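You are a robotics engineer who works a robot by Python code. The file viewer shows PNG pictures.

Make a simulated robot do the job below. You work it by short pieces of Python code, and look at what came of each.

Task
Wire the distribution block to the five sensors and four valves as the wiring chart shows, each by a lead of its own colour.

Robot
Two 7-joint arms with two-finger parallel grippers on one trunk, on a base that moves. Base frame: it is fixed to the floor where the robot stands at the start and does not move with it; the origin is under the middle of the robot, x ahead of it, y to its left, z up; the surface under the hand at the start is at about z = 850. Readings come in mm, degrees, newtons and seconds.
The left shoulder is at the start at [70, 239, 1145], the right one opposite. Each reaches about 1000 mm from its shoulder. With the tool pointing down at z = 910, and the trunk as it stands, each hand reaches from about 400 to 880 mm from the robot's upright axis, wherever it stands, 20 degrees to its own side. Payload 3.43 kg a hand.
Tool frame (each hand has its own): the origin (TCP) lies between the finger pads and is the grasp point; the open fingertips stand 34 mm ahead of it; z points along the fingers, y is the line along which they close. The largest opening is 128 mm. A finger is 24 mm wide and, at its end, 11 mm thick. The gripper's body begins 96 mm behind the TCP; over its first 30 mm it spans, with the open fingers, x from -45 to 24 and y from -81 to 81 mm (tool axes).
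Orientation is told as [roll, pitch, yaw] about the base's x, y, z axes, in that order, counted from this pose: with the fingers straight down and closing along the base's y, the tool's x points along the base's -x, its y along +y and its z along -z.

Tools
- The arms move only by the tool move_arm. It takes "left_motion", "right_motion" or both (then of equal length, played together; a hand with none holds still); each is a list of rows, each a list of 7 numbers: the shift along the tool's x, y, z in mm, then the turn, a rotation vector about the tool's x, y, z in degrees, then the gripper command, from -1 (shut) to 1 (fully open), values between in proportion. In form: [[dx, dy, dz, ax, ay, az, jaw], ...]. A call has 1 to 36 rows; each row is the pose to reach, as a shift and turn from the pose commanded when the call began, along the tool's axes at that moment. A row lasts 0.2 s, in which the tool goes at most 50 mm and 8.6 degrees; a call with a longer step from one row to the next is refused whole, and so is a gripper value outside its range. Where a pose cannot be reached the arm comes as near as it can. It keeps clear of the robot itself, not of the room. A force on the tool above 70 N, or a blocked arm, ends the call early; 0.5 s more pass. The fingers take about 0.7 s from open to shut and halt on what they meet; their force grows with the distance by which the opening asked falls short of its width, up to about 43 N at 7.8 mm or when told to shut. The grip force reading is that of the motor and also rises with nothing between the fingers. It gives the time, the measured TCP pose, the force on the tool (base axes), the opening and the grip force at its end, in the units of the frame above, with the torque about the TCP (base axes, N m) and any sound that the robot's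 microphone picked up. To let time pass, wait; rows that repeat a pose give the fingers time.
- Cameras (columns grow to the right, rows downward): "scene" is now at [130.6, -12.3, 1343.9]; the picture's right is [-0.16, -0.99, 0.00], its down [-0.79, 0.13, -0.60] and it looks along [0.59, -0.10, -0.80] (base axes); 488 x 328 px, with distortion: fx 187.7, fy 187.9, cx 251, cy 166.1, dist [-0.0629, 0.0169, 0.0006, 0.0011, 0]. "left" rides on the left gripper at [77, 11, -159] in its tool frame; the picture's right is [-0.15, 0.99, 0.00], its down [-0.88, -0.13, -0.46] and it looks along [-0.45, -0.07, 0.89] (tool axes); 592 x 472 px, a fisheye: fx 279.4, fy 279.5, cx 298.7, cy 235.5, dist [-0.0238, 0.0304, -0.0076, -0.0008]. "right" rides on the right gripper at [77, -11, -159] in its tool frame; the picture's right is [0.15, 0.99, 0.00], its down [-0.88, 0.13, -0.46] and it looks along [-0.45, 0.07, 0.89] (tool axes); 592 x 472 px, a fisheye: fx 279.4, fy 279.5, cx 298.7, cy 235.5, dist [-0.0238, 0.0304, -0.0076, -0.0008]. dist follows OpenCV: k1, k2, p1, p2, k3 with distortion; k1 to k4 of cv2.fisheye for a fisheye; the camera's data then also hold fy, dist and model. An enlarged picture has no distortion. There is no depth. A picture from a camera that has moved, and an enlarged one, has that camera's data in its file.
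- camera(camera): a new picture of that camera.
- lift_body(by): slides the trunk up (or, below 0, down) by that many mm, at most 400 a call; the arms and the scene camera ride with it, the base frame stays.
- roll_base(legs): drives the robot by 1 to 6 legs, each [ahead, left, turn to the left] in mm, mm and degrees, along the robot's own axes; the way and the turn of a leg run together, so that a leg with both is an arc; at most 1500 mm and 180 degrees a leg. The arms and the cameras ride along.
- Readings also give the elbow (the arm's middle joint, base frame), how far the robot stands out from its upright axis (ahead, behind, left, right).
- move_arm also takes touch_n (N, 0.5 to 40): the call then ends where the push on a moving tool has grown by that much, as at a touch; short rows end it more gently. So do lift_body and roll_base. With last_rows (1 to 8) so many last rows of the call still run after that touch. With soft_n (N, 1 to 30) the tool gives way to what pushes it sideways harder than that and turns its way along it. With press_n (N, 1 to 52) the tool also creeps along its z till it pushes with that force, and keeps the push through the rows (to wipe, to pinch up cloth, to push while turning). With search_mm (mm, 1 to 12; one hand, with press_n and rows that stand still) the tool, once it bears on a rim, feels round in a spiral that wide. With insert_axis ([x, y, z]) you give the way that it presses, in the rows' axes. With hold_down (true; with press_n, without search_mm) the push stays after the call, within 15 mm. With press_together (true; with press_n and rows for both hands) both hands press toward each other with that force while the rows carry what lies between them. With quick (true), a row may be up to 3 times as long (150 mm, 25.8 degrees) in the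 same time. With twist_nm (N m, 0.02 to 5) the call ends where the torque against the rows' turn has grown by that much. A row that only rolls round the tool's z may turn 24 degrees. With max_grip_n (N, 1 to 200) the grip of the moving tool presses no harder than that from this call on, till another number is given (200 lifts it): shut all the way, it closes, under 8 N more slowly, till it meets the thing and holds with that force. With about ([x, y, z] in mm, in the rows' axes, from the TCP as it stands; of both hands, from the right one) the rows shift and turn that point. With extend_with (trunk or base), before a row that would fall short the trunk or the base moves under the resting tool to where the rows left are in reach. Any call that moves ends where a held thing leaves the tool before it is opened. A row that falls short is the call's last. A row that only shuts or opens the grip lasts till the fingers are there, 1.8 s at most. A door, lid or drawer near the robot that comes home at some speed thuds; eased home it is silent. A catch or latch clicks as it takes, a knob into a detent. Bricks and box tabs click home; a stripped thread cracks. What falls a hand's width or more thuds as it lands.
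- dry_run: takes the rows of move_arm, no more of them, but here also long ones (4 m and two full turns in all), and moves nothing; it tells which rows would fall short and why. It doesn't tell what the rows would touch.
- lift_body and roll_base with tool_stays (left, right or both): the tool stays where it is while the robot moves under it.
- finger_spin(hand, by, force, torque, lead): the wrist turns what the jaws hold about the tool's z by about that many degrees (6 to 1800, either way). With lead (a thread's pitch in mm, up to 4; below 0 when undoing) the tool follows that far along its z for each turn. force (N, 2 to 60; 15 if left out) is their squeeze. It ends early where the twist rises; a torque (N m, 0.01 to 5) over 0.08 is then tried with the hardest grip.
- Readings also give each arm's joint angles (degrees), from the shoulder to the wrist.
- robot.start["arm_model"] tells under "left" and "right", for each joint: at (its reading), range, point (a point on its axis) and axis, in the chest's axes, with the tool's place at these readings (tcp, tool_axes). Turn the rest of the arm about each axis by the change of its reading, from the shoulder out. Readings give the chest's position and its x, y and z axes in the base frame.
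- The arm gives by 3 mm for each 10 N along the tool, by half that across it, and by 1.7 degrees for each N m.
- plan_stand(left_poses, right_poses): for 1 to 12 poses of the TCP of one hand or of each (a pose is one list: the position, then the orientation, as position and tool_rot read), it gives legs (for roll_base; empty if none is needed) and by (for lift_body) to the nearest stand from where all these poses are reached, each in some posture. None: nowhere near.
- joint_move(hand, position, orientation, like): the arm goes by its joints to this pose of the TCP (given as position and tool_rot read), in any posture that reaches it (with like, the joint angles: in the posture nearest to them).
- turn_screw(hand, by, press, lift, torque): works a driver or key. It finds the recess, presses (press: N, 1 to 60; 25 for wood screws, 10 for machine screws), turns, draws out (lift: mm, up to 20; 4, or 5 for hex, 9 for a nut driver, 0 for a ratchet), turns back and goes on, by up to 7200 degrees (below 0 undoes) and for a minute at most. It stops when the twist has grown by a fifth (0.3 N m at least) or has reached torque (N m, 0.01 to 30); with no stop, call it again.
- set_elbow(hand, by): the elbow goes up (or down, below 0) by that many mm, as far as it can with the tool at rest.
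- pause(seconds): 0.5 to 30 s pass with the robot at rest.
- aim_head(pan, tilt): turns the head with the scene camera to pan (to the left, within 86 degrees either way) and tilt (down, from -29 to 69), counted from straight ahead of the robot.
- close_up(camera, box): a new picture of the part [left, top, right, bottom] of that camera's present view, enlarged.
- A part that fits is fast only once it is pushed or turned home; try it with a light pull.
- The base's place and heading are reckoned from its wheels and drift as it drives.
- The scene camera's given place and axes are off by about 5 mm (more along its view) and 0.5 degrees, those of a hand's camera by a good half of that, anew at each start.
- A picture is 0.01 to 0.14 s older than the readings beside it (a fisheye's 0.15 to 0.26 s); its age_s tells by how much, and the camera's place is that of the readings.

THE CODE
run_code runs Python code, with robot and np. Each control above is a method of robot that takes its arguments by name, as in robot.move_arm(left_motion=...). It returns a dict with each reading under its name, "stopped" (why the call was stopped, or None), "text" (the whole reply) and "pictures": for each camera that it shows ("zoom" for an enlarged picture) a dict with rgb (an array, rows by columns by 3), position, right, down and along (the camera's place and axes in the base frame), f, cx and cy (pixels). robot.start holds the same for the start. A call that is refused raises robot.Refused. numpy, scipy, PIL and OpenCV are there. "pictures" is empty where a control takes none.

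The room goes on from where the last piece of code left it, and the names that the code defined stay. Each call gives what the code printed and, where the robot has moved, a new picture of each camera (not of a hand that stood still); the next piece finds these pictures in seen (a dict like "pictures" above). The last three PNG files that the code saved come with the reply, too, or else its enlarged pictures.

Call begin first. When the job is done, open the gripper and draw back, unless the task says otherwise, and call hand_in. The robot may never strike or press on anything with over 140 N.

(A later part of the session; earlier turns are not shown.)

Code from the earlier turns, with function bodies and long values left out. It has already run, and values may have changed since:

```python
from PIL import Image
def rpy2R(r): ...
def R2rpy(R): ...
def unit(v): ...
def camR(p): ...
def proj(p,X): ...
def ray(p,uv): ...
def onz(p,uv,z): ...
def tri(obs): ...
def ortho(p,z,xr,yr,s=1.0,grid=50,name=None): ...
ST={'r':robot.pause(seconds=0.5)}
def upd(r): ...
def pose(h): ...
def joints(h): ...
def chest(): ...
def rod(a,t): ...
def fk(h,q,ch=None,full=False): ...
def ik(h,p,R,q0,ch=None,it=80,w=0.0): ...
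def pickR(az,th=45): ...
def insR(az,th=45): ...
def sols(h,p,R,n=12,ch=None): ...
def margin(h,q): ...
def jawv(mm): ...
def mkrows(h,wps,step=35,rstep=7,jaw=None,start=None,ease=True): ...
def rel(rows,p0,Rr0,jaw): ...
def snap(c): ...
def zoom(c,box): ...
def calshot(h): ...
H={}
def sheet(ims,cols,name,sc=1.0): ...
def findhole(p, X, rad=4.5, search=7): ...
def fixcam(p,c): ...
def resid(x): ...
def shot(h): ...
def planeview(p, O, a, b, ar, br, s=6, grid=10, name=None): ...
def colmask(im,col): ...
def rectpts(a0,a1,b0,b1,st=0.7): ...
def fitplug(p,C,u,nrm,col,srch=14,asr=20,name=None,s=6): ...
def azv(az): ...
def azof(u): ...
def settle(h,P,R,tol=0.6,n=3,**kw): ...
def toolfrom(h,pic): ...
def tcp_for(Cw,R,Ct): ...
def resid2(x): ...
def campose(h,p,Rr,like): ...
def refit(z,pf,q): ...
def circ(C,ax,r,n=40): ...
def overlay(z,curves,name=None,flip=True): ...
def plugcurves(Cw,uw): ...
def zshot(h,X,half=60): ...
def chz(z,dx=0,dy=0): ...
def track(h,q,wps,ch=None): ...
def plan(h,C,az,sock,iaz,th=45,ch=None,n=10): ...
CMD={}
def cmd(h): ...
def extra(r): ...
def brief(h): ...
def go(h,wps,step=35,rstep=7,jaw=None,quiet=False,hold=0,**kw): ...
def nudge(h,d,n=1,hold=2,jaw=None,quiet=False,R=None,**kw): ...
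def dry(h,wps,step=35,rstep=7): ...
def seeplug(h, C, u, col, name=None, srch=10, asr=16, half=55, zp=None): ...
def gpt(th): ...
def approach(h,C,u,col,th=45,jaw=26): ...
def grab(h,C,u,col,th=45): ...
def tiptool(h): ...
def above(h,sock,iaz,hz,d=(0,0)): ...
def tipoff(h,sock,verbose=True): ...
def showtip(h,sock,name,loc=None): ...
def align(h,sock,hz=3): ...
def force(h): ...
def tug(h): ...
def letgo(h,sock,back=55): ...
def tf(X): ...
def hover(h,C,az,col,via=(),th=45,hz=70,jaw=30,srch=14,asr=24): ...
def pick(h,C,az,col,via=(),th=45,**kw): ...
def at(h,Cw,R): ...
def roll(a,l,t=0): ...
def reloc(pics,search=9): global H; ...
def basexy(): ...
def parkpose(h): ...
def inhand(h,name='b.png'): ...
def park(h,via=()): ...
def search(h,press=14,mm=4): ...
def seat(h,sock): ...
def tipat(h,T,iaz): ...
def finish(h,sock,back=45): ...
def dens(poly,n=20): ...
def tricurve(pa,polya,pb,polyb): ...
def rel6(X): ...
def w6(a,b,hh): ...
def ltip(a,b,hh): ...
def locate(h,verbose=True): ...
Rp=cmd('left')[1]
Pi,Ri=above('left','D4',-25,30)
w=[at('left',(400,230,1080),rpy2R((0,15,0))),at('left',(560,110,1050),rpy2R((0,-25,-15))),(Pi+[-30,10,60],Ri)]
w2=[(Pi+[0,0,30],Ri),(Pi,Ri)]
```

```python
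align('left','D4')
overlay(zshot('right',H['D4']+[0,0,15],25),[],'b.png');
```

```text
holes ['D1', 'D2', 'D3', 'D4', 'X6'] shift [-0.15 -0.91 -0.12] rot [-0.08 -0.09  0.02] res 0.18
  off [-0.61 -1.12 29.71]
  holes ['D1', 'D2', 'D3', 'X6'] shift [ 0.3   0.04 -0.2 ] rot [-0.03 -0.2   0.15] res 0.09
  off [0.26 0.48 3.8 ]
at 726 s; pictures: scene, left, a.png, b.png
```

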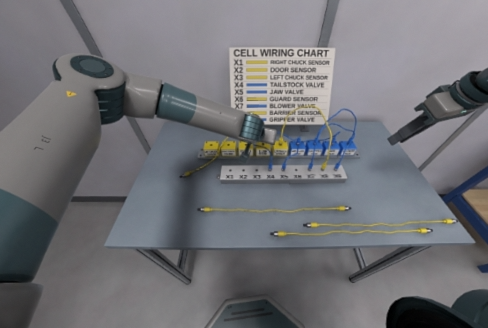

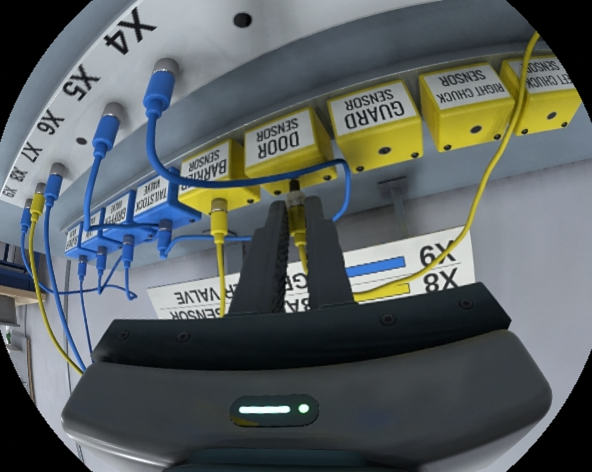

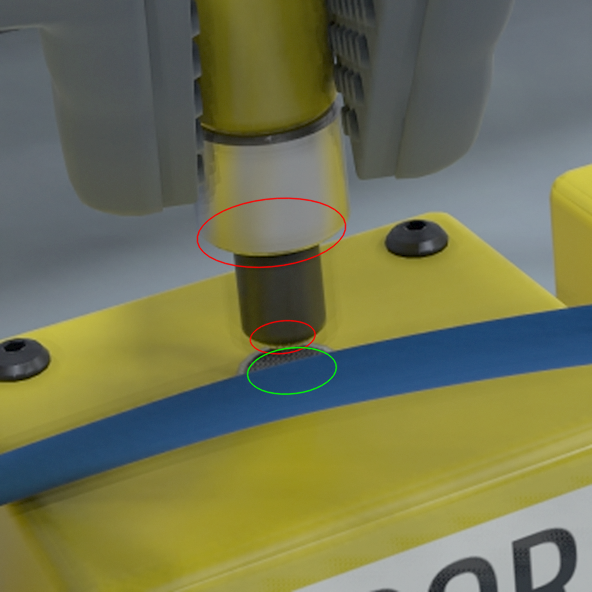

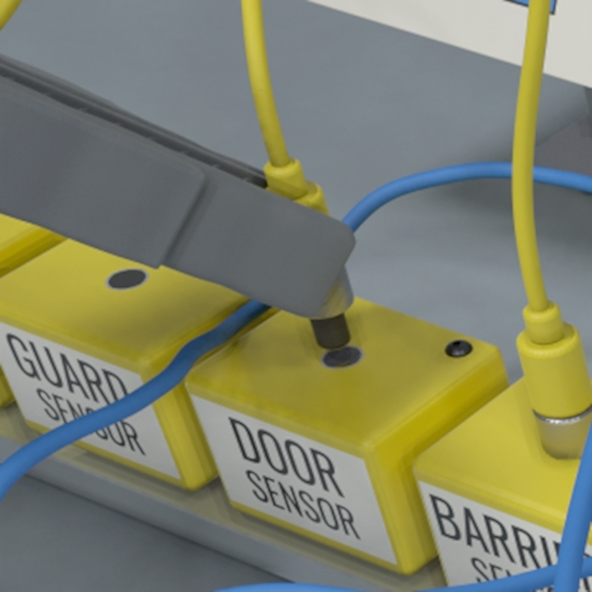

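```python
if finish('left','D4',50):
    r=nudge('left',[-60,10,70],n=10,hold=0,touch_n=3.5)
    if not r['stopped']:
        w=[((520,250,1120),insR(-20,70)),((560,470,1120),rpy2R((0,0,-15)))]
        if dry('left',w): go('left',w)
        ortho(shot('left'),860,(400,850),(-50,560),1.6,name='b.png')
```

```text
0 953.0 [-1.1  0.2  2.7] 
    1 952.6 [0.3 0.6 5. ] 
    2 951.7 [0.1 0.1 7.3] 
    3 951.3 [ 0.3 -1.4  9.2] 
    4 949.7 [ 0.4  1.6 11. ] 
  >> heard: snap
    5 946.1 [-0.5  0.3  8.6] snap
    6 945.9 [-1.5  1.5 13.1] snap
  tip [  0.88   0.09 -13.06] snapped True
  pull [-0.7 -0.2 -4.8] rise 1.1
left p [674.9  62.5 980.3] rpy [  0.1 -44.9 -24.9] F [-0.1 -0.7  0.3] w 24.9 g 0.1 q [ 100.    6. -118.  102. -138.   55.  -83.] chz 1245.4 
left p [ 616.    73.1 1052.1] rpy [  0.1 -44.9 -24.9] F [-0.3 -0.3  0.2] w 24.9 g 0.0 q [ 108.    8. -115.  114. -132.   62.  -79.] chz 1248.4 
dry: every row is in reach
left p [ 558.9  472.1 1121.2] rpy [ -0.1   0.1 -15.3] F [ 0.   0.2 -0.3] w 24.9 g 0.1 q [ 125.   49. -121.  110.  -70.   80. -142.] chz 1246.3
at 749 s; pictures: scene, left, a.png, b.png
```

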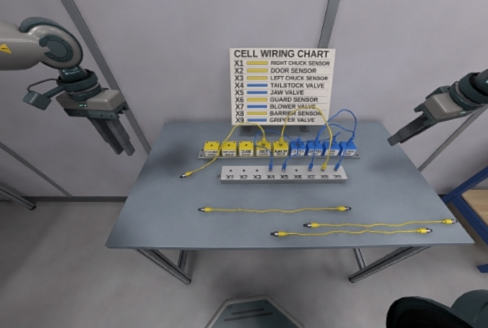

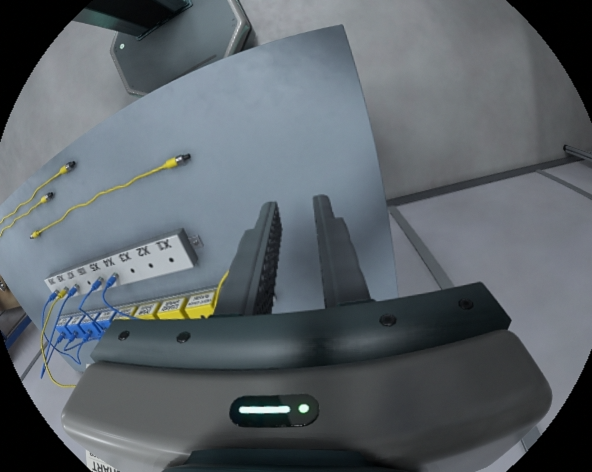

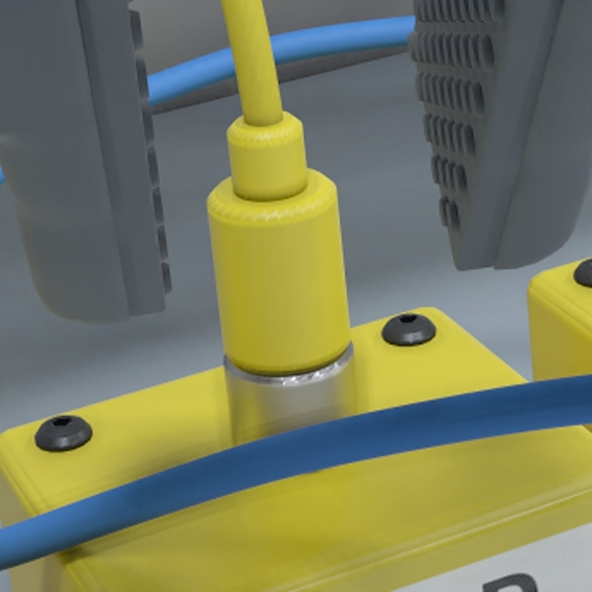

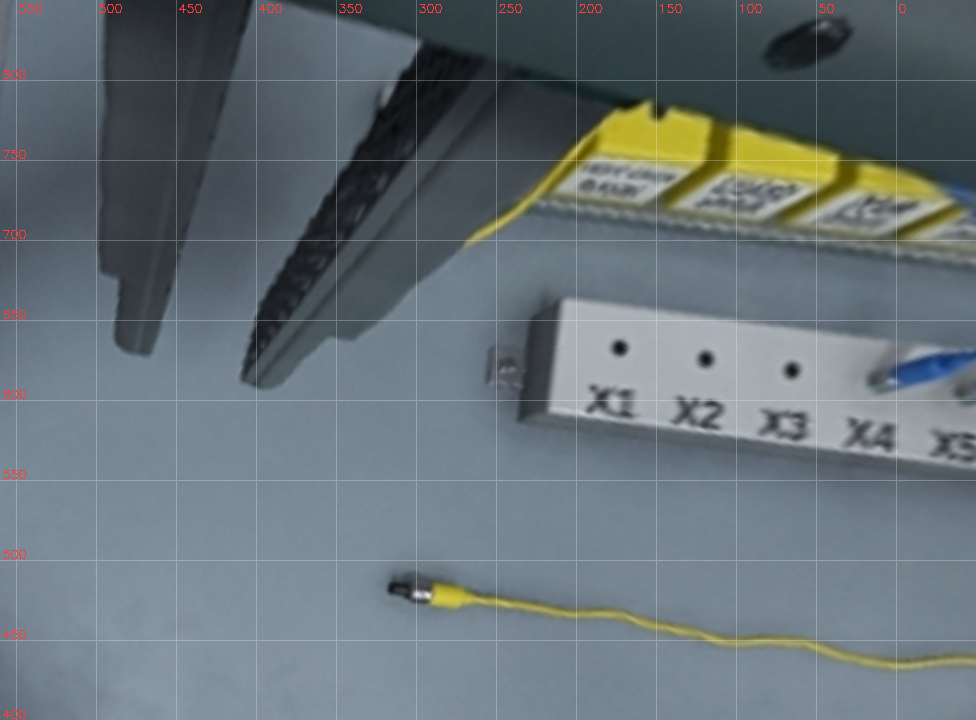

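```python
park('left')
roll(0,190)
reloc([shot('left'),shot('right')])
zs=zshot('scene',[660,350,860],35); ortho(zs,860,(560,800),(220,460),3,name='a.png')
_=plan('right',(655,358,860),115,'X2',-40,th=38)
```

```text
dry: every row is in reach
left p [ 502.5  630.6 1129.7] rpy [ -0.2 -19.7 -19.8] F [-0.4 -0.9  0.2] w 24.9 g 0.1 q [ 134.   83. -119.  121.  -84.   81. -161.] chz 1244.2 
base [4.9, 374.3, -0.6] None
reloc 7 [ 0.41 -1.59  0.07] res 0.07
right pick q [ 72.  21. -84.  66. -67.  73. -79.] m 42.0 elbow [ 461.    6. 1124.] -> (array([  95.,   21., -130.,  119., -136.,   98.,  -31.]), 16)
right pick q [ 66.  20. -71.  66. 103. -80. 103.] m 35.0 elbow [ 451.   14. 1089.] -> (array([  82.,   29., -112.,  119.,   34., -109.,  134.]), 6)
at 753 s; pictures: scene, right, left, a.png
```

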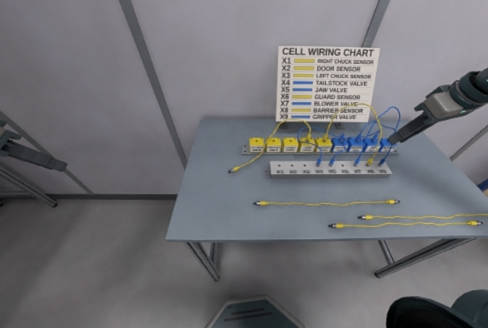

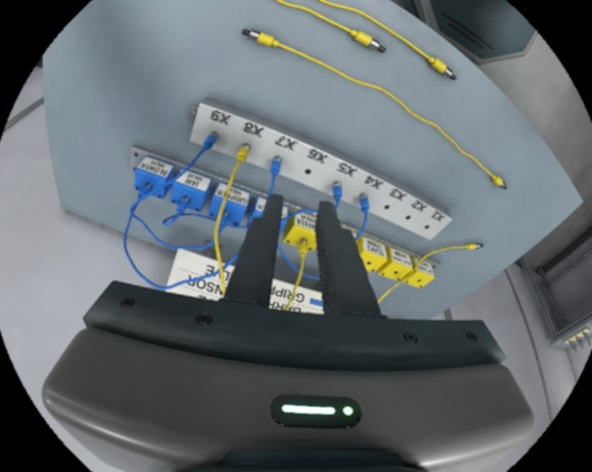

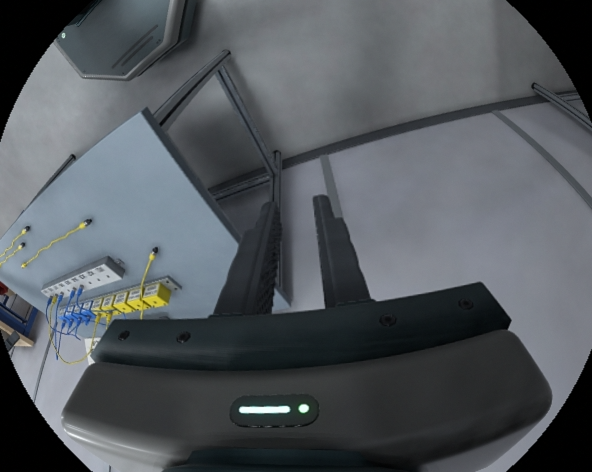

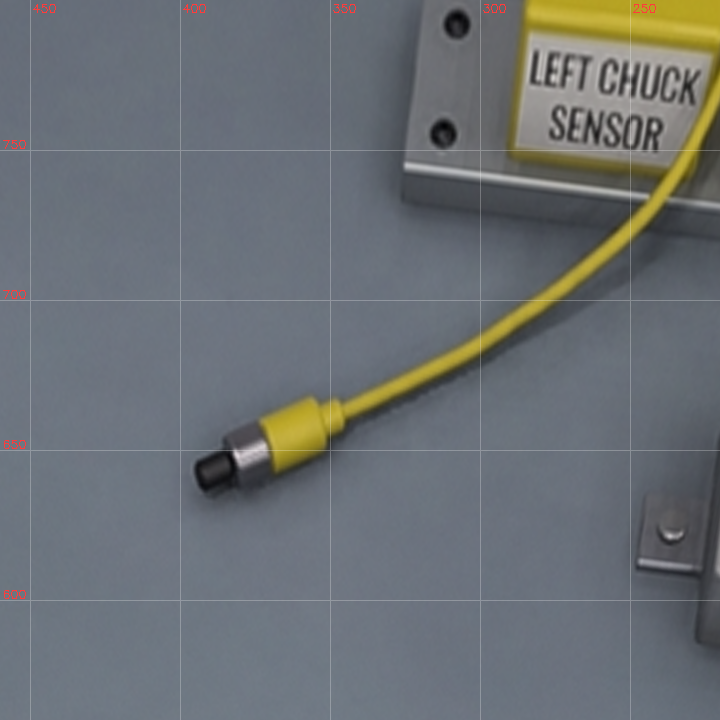

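```python
via=[((450,100,1140),rpy2R((0,0,-20))),((560,280,1090),pickR(118,20))]
pick('right',(655,361),113,'y',via,th=38); print(ST['r']['right_elbow'])
```

```text
dry: every row is in reach
right p [662.3 347.1 953.9] rpy [ -0.1  37.8 -67.3] F [-0.4 -0.1 -0.5] w 29.9 g 0.1 q [ 82.  24. -92.  73. -59.  68. -74.] chz 1250.7 
  plug [650.72 365.22 860.07] 114.0 1.02
  plug [649.85 364.64 860.05] 113.8 1.02
  plug [650.96 365.34 860.03] 113.7 1.01
  >> stopped in row 10 (right hand): the force on the tool changed by as much as was asked; the commanded pose now lies on the row's line, as far along as the tool got
  touch z 884.8 expected 886.7 F [-0.4, 0.0, 0.3]
right p [657.5 351.5 884.8] rpy [ -0.2  37.8 -66.5] F [ 0.4 -0.2  0.4] w 13.3 g 42.8 q [ 76.  22. -93.  68. -62.  66. -79.] chz 1250.7 
right p [657.5 351.5 909. ] rpy [ -0.2  37.8 -66.5] F [0.4 0.5 0.2] w 13.3 g 43.2 q [ 78.  23. -92.  70. -61.  67. -77.] chz 1250.7 
  in hand [-6.71 -0.36 28.61] [ 0.79 -0.01  0.62] 0.95
[468.6, -4.5, 1160.9]
at 767 s; pictures: scene, right, a.png, b.png
```

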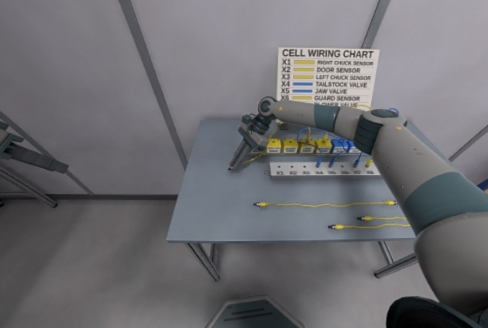

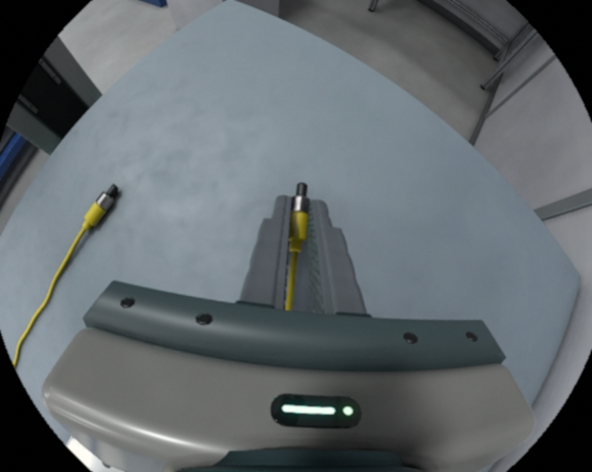

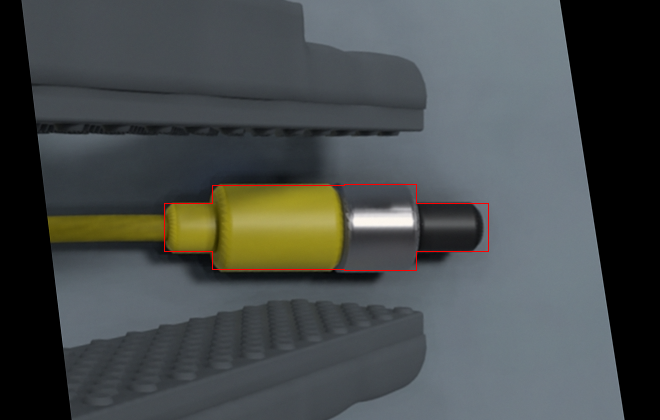

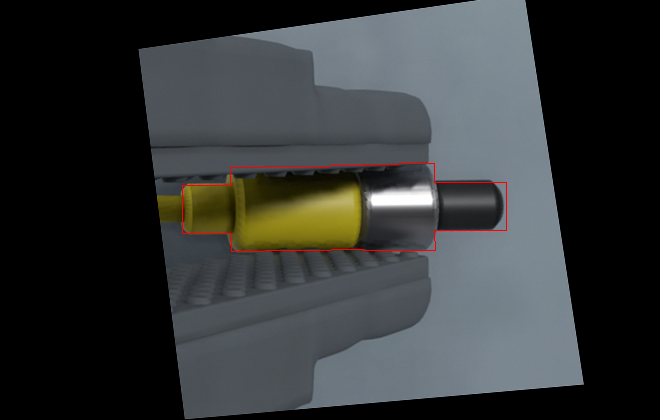

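```python
Rp=cmd('right')[1]
Ri=insR(-42,38)
Pi,_=above('right','X2',-42,35)
w=[at('right',(620,345,950),Rp),at('right',(510,265,960),Ri)]
w2=[(Pi+[-15,12,8],Ri),(Pi,Ri)]
if dry('right',w+w2):
    go('right',w,step=12,rstep=4)
    Image.fromarray(zshot('scene',[650,130,980],70)['rgb']).save('c.png')
    r=go('right',w2,step=10,touch_n=3,hold=1)
    Image.fromarray(zshot('scene',[650,100,980],70)['rgb']).save('b.png')
    overlay(zshot('left',[680,100,1000],45),[],'a.png');
```

```text
dry: every row is in reach
right p [489.2 285.  969.9] rpy [ -0.2 -52.2 -42.1] F [ 0.  -0.1 -0.3] w 13.2 g 43.6 q [ 104.   -4. -127.  126. -109.  103.   -6.] chz 1247.5 
right p [601.2 153.2 959.5] rpy [ -0.2 -52.2 -42.1] F [ 0.   0.5 -0.3] w 13.2 g 42.5 q [ 104.   18. -134.  122. -128.   95.  -27.] chz 1247.4
at 781 s; pictures: scene, right, c.png, b.png, a.png
```

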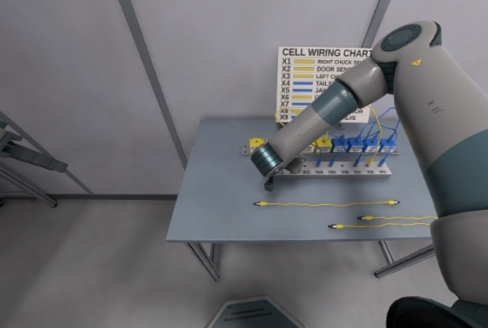

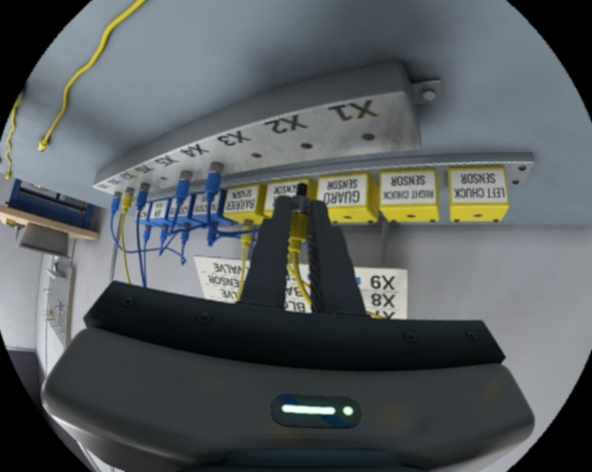

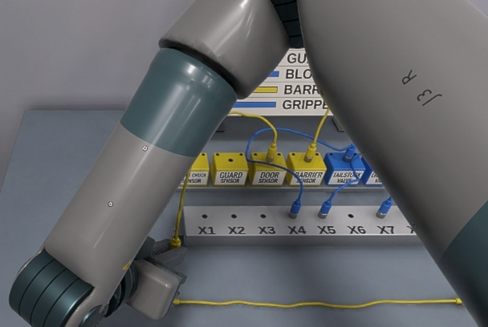

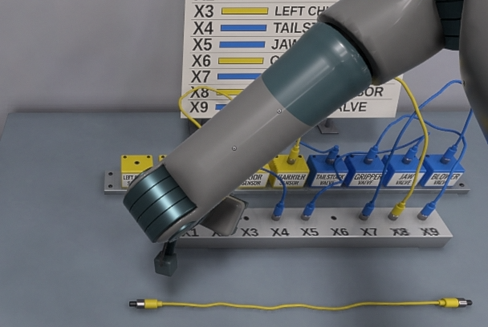

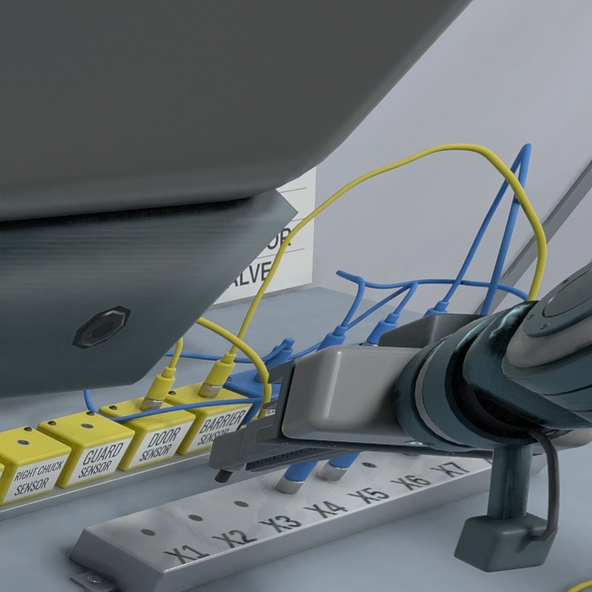

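```python
w=[((560,720,1120),rpy2R((0,0,20))),((660,560,1060),pickR(-100,65))]
if dry('left',w): go('left',w)
zl=zshot('left',[700,140,990],75); Image.fromarray(zl['rgb']).save('a.png')
```

```text
dry: every row is in reach
left p [ 660.   559.5 1059.9] rpy [ 0.5 65.  80.2] F [0. 0. 0.] w 24.9 g 0.0 q [  91.   46. -108.   76.  -15.   66.  -98.] chz 1256.8
at 786 s; pictures: scene, left, a.png
```

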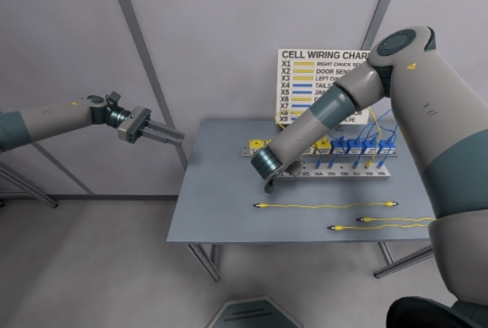

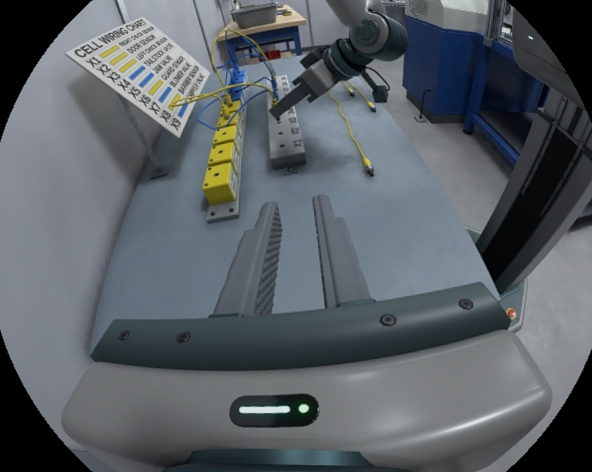

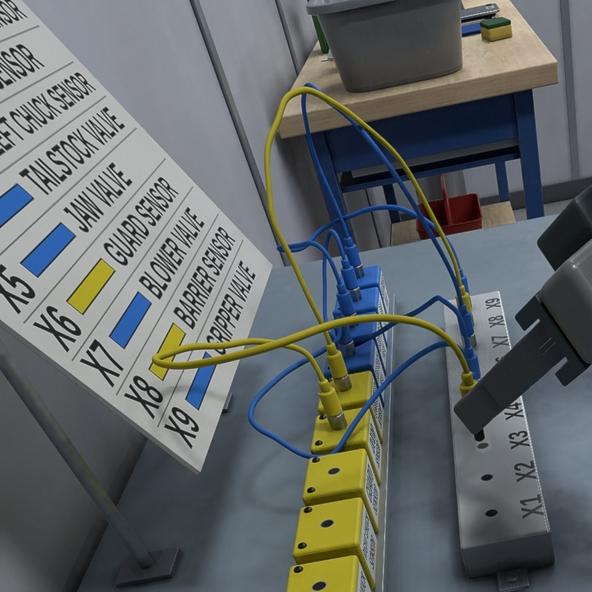

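```python
go('left',[((620,680,1100),pickR(-105,65))],quiet=True)
go('right',[at('right',(530,235,965),Ri)],step=12,touch_n=3)
r=upd(robot.roll_base(legs=[[-110,0,0]],tool_stays='right')); extra(r); CMD.clear(); print(r['robot x, y, heading'],r['stopped']); brief('right'); brief('left')
reloc([shot('left'),shot('right')])
w=[at('right',(455,190,975),insR(-30,38)),at('right',(420,90,1000),insR(-15,38)),at('right',(425,-10,1020),insR(0,38))]
dry('right',w)
```

```text
right p [509.1 255.6 975.4] rpy [ -0.2 -52.  -41.9] F [ 0.1  0.  -0.2] w 13.2 g 43.3 q [ 102.    2. -127.  127. -114.  105.  -10.] chz 1259.4 
[-110.1, 373.0, -0.5] None
right p [506.8 253.9 974.7] rpy [ -0.1 -52.3 -42.1] F [-0.5  0.4  0.7] w 13.2 g 43.2 q [ 103.    5. -129.  111. -119.   95.  -28.] chz 1258.8 
left p [ 509.8  680.8 1100.4] rpy [ 0.2 65.1 75.3] F [0.5 0.8 0.3] w 24.9 g 0.1 q [  94.   56. -106.   72.  -18.   84. -100.] chz 1258.8 
reloc 4 [1.06 2.35 0.11] res 0.06
dry: right hand would fall short: row 2, 3 (row 2: joint 4 at its end (1 is at the shoulder); short by 53.0 mm and 7.0 degrees; the last pose is in reach with the trunk moved by 50.0 mm; with extend_with the robot looks for a place from which the rows are in reach)
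at 798 s; pictures: scene, right, left
```

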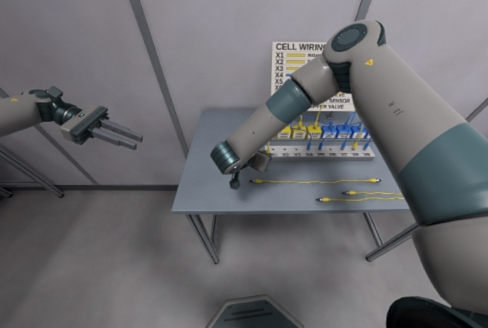

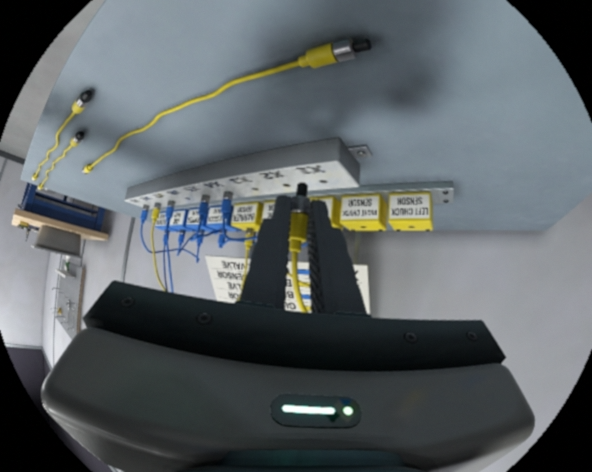

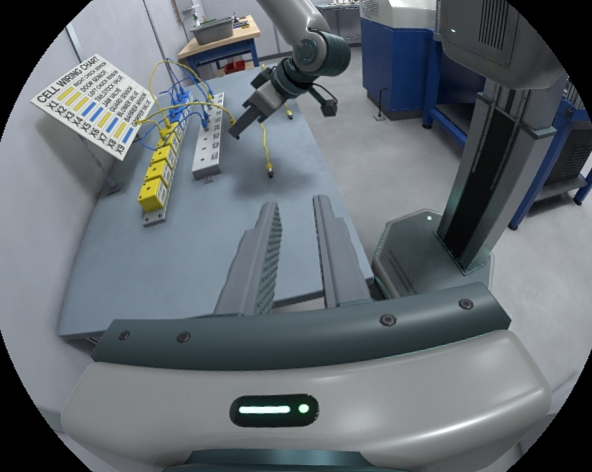

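```python
r=upd(robot.lift_body(by=100,tool_stays='right')); extra(r); CMD.clear(); brief('right')
w=[at('right',(440,195,975),insR(-30,38)),at('right',(400,90,1000),insR(-15,38)),at('right',(405,-20,1015),insR(0,38))]
if dry('right',w): go('right',w,step=10,rstep=3,touch_n=2.5)
zl=zshot('left',[620,60,990],75); Image.fromarray(zl['rgb']).save('a.png')
Image.fromarray(zshot('scene',[620,60,980],60)['rgb']).save('b.png')
```

```text
right p [507.  254.2 974.4] rpy [ -0.1 -52.3 -42.1] F [-0.1  0.9  0.4] w 13.2 g 43.3 q [  93.    2. -134.  104. -126.   93.  -24.] chz 1360.0 
dry: right hand would fall short: row 2, 3 (row 2: joint 3, 4, 5 at its end (1 is at the shoulder); short by 25.0 mm and 3.0 degrees; another posture of the arm reaches the last pose; with extend_with the robot looks for a place from which the rows are in reach)
at 800 s; pictures: scene, left, a.png, b.png
```

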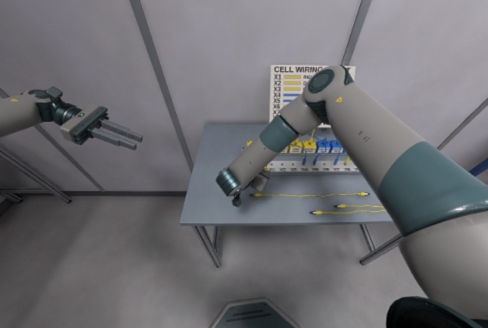

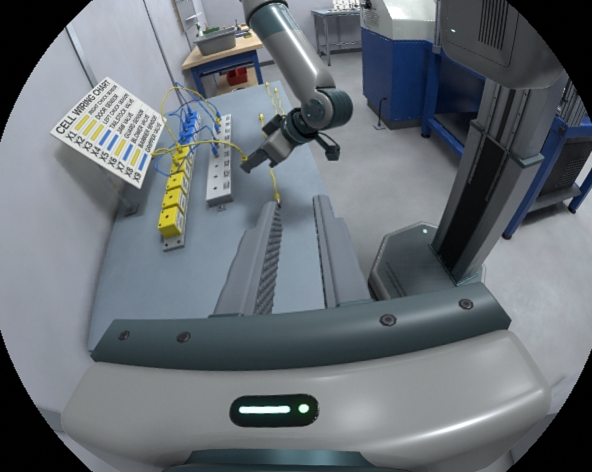

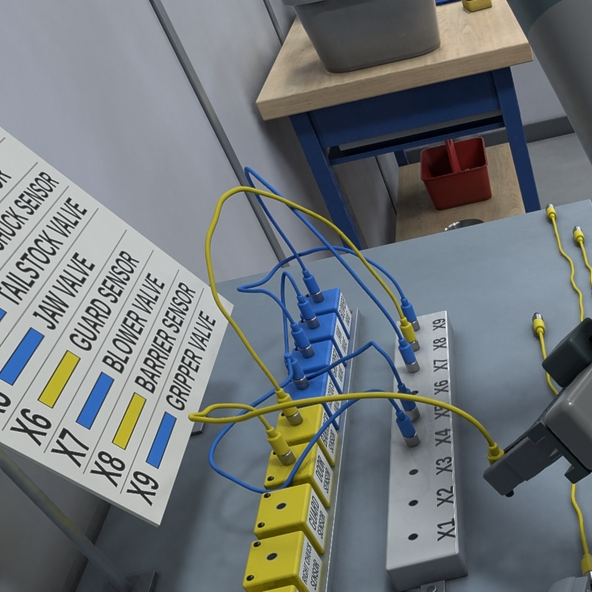

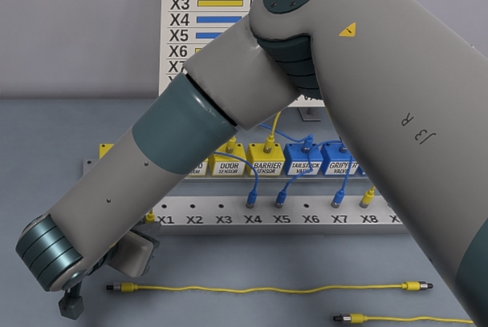

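```python
r=upd(robot.lift_body(by=-90,tool_stays='right')); extra(r); CMD.clear()
r=upd(robot.roll_base(legs=[[-110,-50,0]],tool_stays='right')); extra(r); CMD.clear(); print(r['robot x, y, heading'],r['stopped']); brief('right')
reloc([shot('left'),shot('right')])
w=[at('right',(430,195,975),insR(-30,45)),at('right',(385,90,1000),insR(-15,50)),at('right',(390,-20,1010),insR(0,50))]
if dry('right',w): go('right',w,step=10,rstep=3,touch_n=2.5)
zl=zshot('left',[600,60,990],75); Image.fromarray(zl['rgb']).save('a.png')
Image.fromarray(zshot('scene',[620,60,980],60)['rgb']).save('b.png')
```

```text
[-223.0, 332.2, -0.6] None
right p [506.2 253.8 975.4] rpy [ -0.1 -52.3 -42.1] F [ 0.   0.1 -0.2] w 13.2 g 43.2 q [  99.   -1. -128.   85. -118.   87.  -44.] chz 1267.8 
reloc 5 [-3.5   1.64  0.06] res 0.07
dry: every row is in reach
right p [ 365.3  -20.8 1027.2] rpy [  0.1 -40.    0. ] F [-0.2 -0.4 -0.2] w 13.2 g 43.1 q [ 108.   66. -122.  132. -137.   61.  -99.] chz 1264.6
at 820 s; pictures: scene, right, left, a.png, b.png
```

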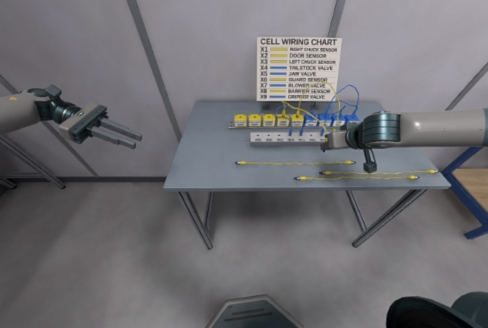

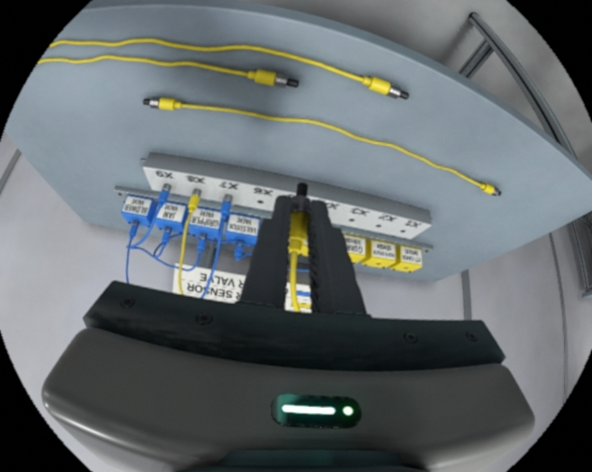

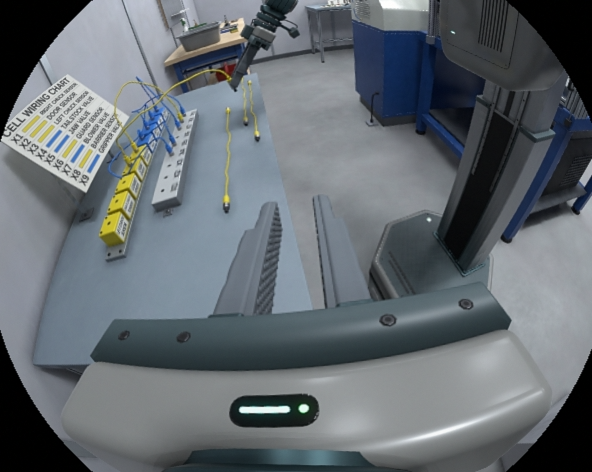

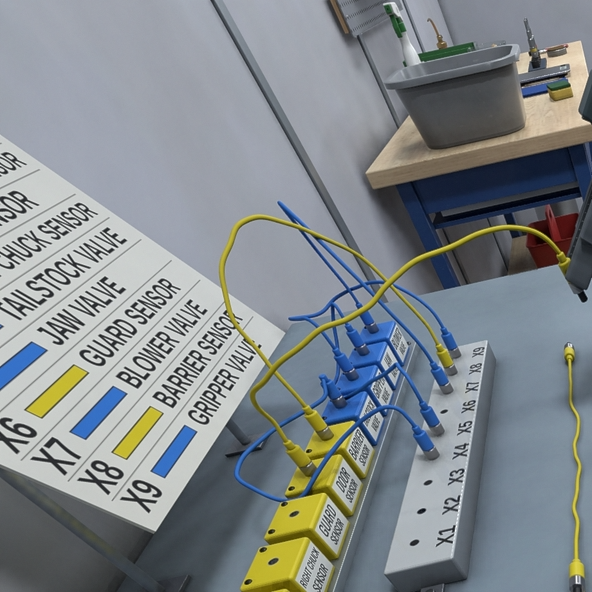

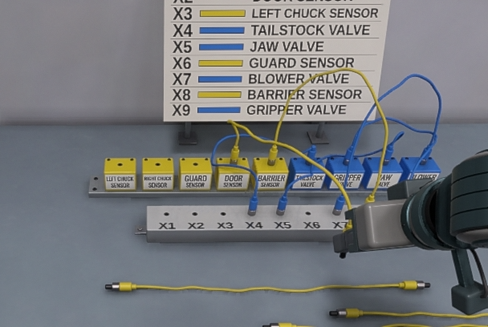

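```python
go('right',[at('right',(368,-35,1005),insR(3,52))],step=5,rstep=3,touch_n=2.0,hold=3)
Pi,Ri=above('right','X2',-10,40)
w=[at('right',(450,-50,990),insR(5,38)),at('right',(530,0,975),insR(0,38)),at('right',(575,90,965),insR(-8,38)),(Pi,Ri)]
if dry('right',w):
    go('right',w[:2],step=10,rstep=3,touch_n=2.5)
    Image.fromarray(zshot('left',[640,60,990],65)['rgb']).save('c.png')
    go('right',w[2:],step=10,rstep=3,touch_n=2.5)
Image.fromarray(zshot('left',[660,80,990],65)['rgb']).save('a.png')
Image.fromarray(zshot('scene',[660,80,1000],55)['rgb']).save('b.png')
```

```text
right p [ 342.8  -34.2 1023.4] rpy [  0.3 -38.    2.7] F [-0.6  0.7 -0.9] w 13.2 g 43.6 q [ 109.   70. -123.  133. -134.   58. -106.] chz 1264.6 
dry: every row is in reach
right p [502.1  -0.3 986.2] rpy [  0.  -51.7   0. ] F [-0.5  0.4  0. ] w 13.2 g 42.5 q [  91.   54. -113.  111. -155.   52.  -92.] chz 1267.7 
right p [590.1 142.1 966.1] rpy [  0.2 -52.1 -10.1] F [ 0.3 -0.3 -1. ] w 13.2 g 42.5 q [  85.   29. -108.   91. -152.   65.  -83.] chz 1274.5
at 839 s; pictures: scene, right, c.png, a.png, b.png
```

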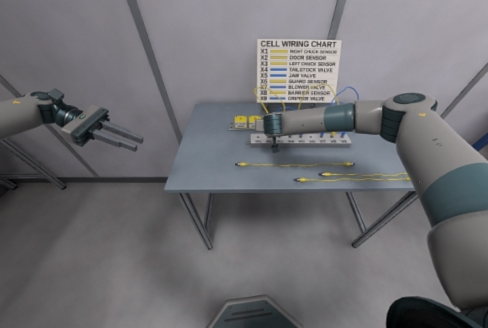

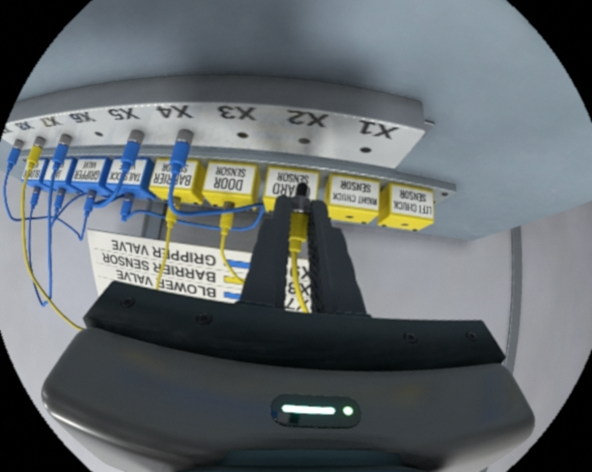

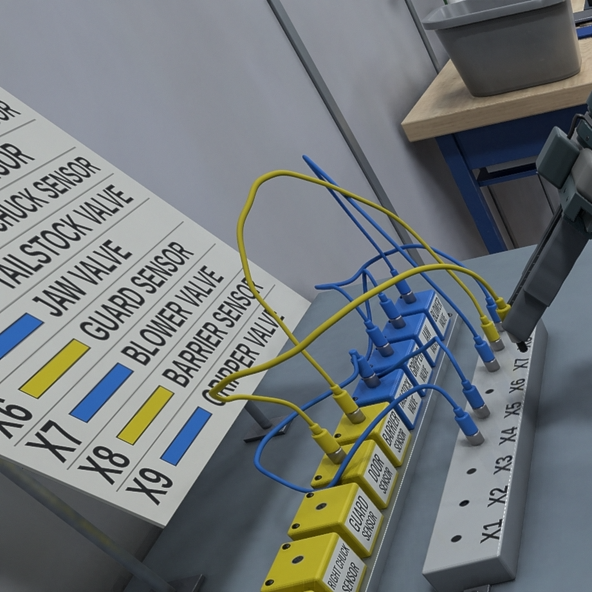

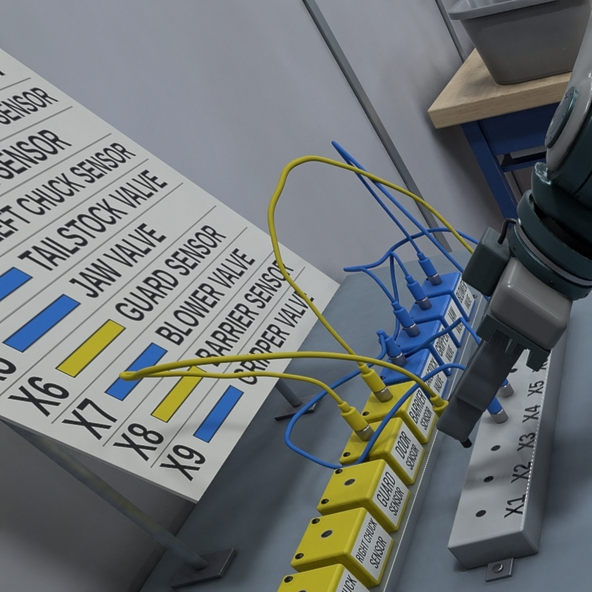

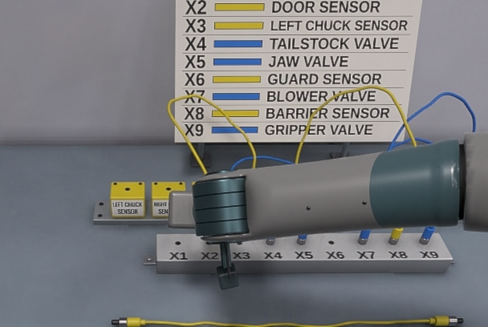

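```python
align('right','X2')
```

```text
holes ['X1', 'X2', 'X3', 'X6'] shift [-1.06  2.62  0.59] rot [-0.01  0.14 -0.02] res 0.31
  off [-2.15  3.36 40.07]
  holes ['X1', 'X3'] shift [-1.76  1.36  2.06] rot [-0.02  0.03 -0.04] res 0.06
  off [-0.29 -0.6   3.84]
  holes ['X1', 'X3'] shift [-2.25  2.18  0.17] rot [ 0.01  0.04 -0.05] res 0.07
  off [-0.58 -0.36  2.34]
at 842 s; pictures: scene, right, a.png
```

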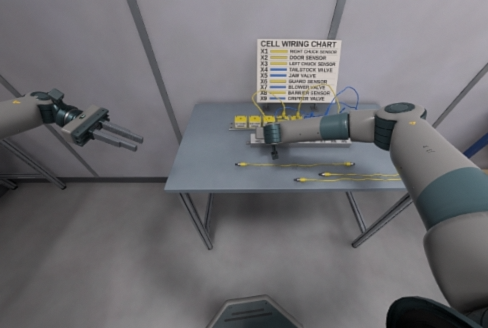

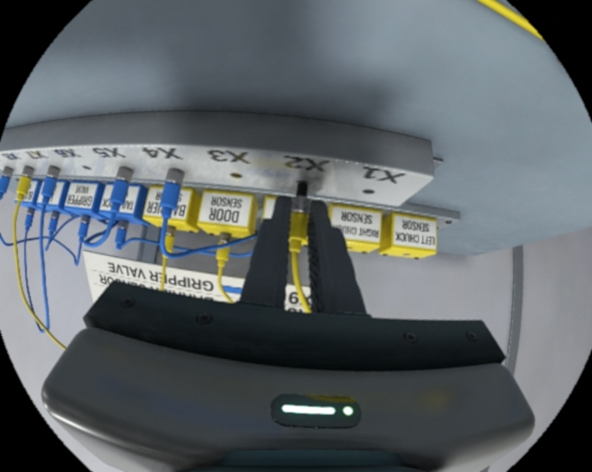

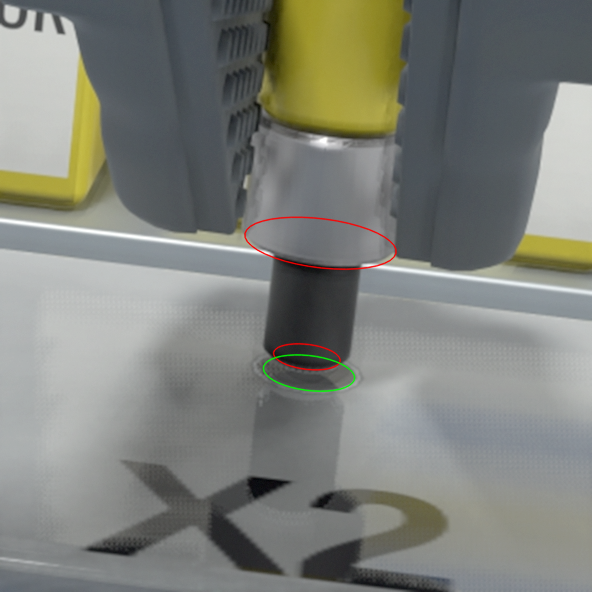

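```python
if finish('right','X2',55):
    r=nudge('right',[-40,-10,90],n=10,hold=0,touch_n=3.5)
    if not r['stopped']:
        park('right',[((400,0,1120),insR(0,65))])
        park('left',[((400,760,1150),rpy2R((0,0,20)))])
        roll(220,-230)
        reloc([shot('left'),shot('right')],search=11)
        Image.fromarray(zshot('scene',[680,60,960],75)['rgb']).save('b.png')
```

```text
>> stopped in row 8 (right hand): the force on the tool changed by as much as was asked; the commanded pose now lies on the row's line, as far along as the tool got
    0 923.2 [ 0.  -0.2  3.6] 
    1 920.5 [1.5 0.2 3.6] 
    2 920.1 [ 0.9 -1.4  6. ] 
    3 918.2 [ 0.5 -0.4  7.5] 
    4 917.5 [ 1.  -0.1  9.5] 
  >> heard: snap
    5 915.8 [-0.1 -0.2  8.7] snap
    6 912.4 [-1.7 -2.1 10. ] snap
    7 912.3 [-2.5 -3.  13.5] snap
  tip [  2.98  -2.56 -11.46] snapped True
  pull [ 4.3 -1.4 -4.6] rise 0.4
right p [551.7 148.1 949. ] rpy [  0.2 -51.9 -10.1] F [-0.2 -0.1 -0.4] w 25.2 g 0.0 q [  83.   30. -108.   98. -155.   70.  -79.] chz 1274.4 
right p [ 510.6  138.  1039.9] rpy [  0.1 -51.9 -10.1] F [ 0.3 -0.1  0.3] w 25.2 g 0.0 q [  91.   35. -105.  111. -148.   78.  -81.] chz 1274.4 
dry: every row is in reach
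right p [ 256.4 -146.3 1131.5] rpy [  0.2 -19.6   9.9] F [-0.7 -1.  -0.6] w 25.2 g 0.0 q [ 116.   87. -103.  125.  -90.   83. -152.] chz 1271.4 
dry: every row is in reach
left p [ 277.3  783.8 1128.5] rpy [  0.  -20.  -20.1] F [ 0.7 -0.5 -0.1] w 24.9 g 0.0 q [ 117.   86. -105.  122.  -88.   79. -162.] chz 1275.0 
base [-1.3, 92.3, -0.4] None
reloc 8 [ 8.54 -5.91 -0.19] res 0.43
at 876 s; pictures: scene, right, left, a.png, b.png
```

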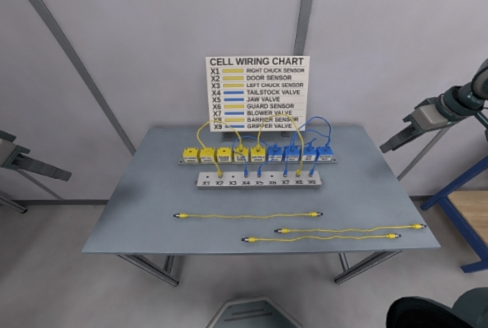

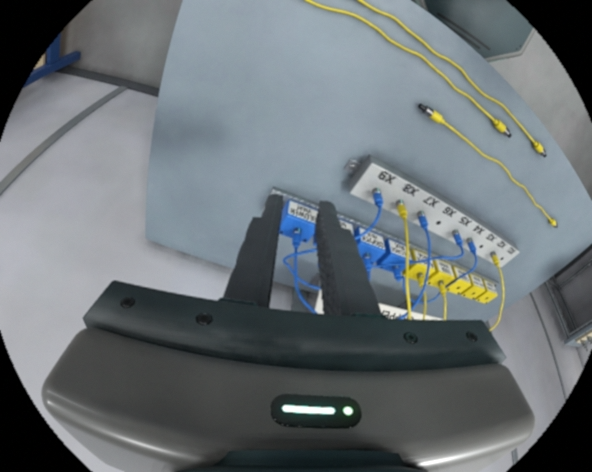

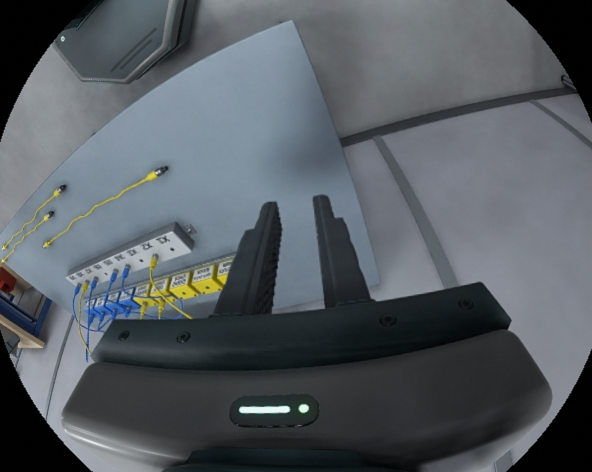

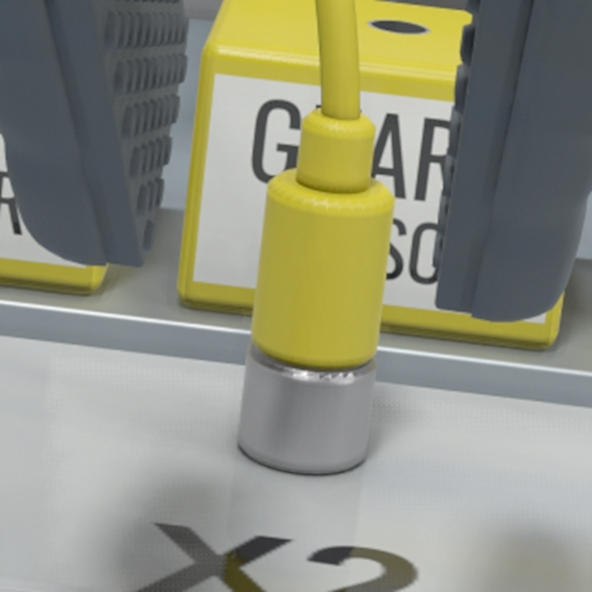

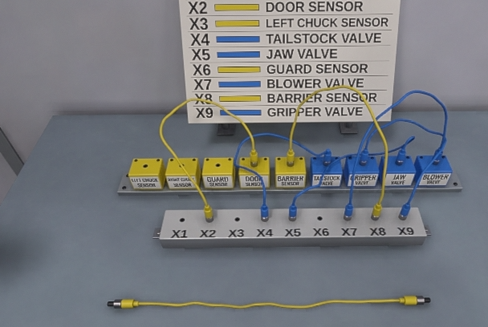

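```python
r=upd(robot.lift_body(by=-20)); CMD.clear()
reloc([shot('left'),shot('right')],search=7)
ortho(snap('scene'),860,(250,800),(-620,560),1.0,name='c.png')
via=[((440,300,1100),rpy2R((0,0,10))),((420,-50,1050),pickR(-115,25))]
pick('left',(426,-193),-97,'y',via); print(ST['r']['left_elbow'])
```

```text
reloc 5 [-4.23  6.14  0.41] res 0.41
dry: every row is in reach
left p [ 429.6 -176.4  952.1] rpy [ 0.3 45.  83.1] F [-0.5  0.1 -0.2] w 30.1 g 0.0 q [  88.    2. -109.  104. -109.   27.   16.] chz 1256.8 
  plug [ 420.92 -188.44  859.98] -97.1 1.02
  plug [ 420.69 -188.64  860.03] -97.3 1.02
  plug [ 421.48 -188.48  860.06] -97.3 1.02
  >> stopped in row 9 (left hand): the force on the tool changed by as much as was asked; the commanded pose now lies on the row's line, as far along as the tool got
  touch z 882.4 expected 885.0 F [-0.6, -0.1, -0.2]
left p [ 425.8 -171.4  883.1] rpy [ 0.2 44.9 83. ] F [0.9 0.3 0. ] w 13.0 g 43.1 q [  81.    2. -112.  101. -116.   26.   16.] chz 1253.6 
left p [ 425.6 -171.3  907.1] rpy [ 0.  44.8 83. ] F [-0.5 -0.2 -0.1] w 13.0 g 43.0 q [  83.    2. -111.  103. -114.   27.   16.] chz 1253.6 
  in hand [-3.58  0.32 31.81] [ 0.71 -0.    0.71] 0.97
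[494.8, 310.1, 1191.6]
at 892 s; pictures: scene, right, left, c.png, a.png, b.png
```

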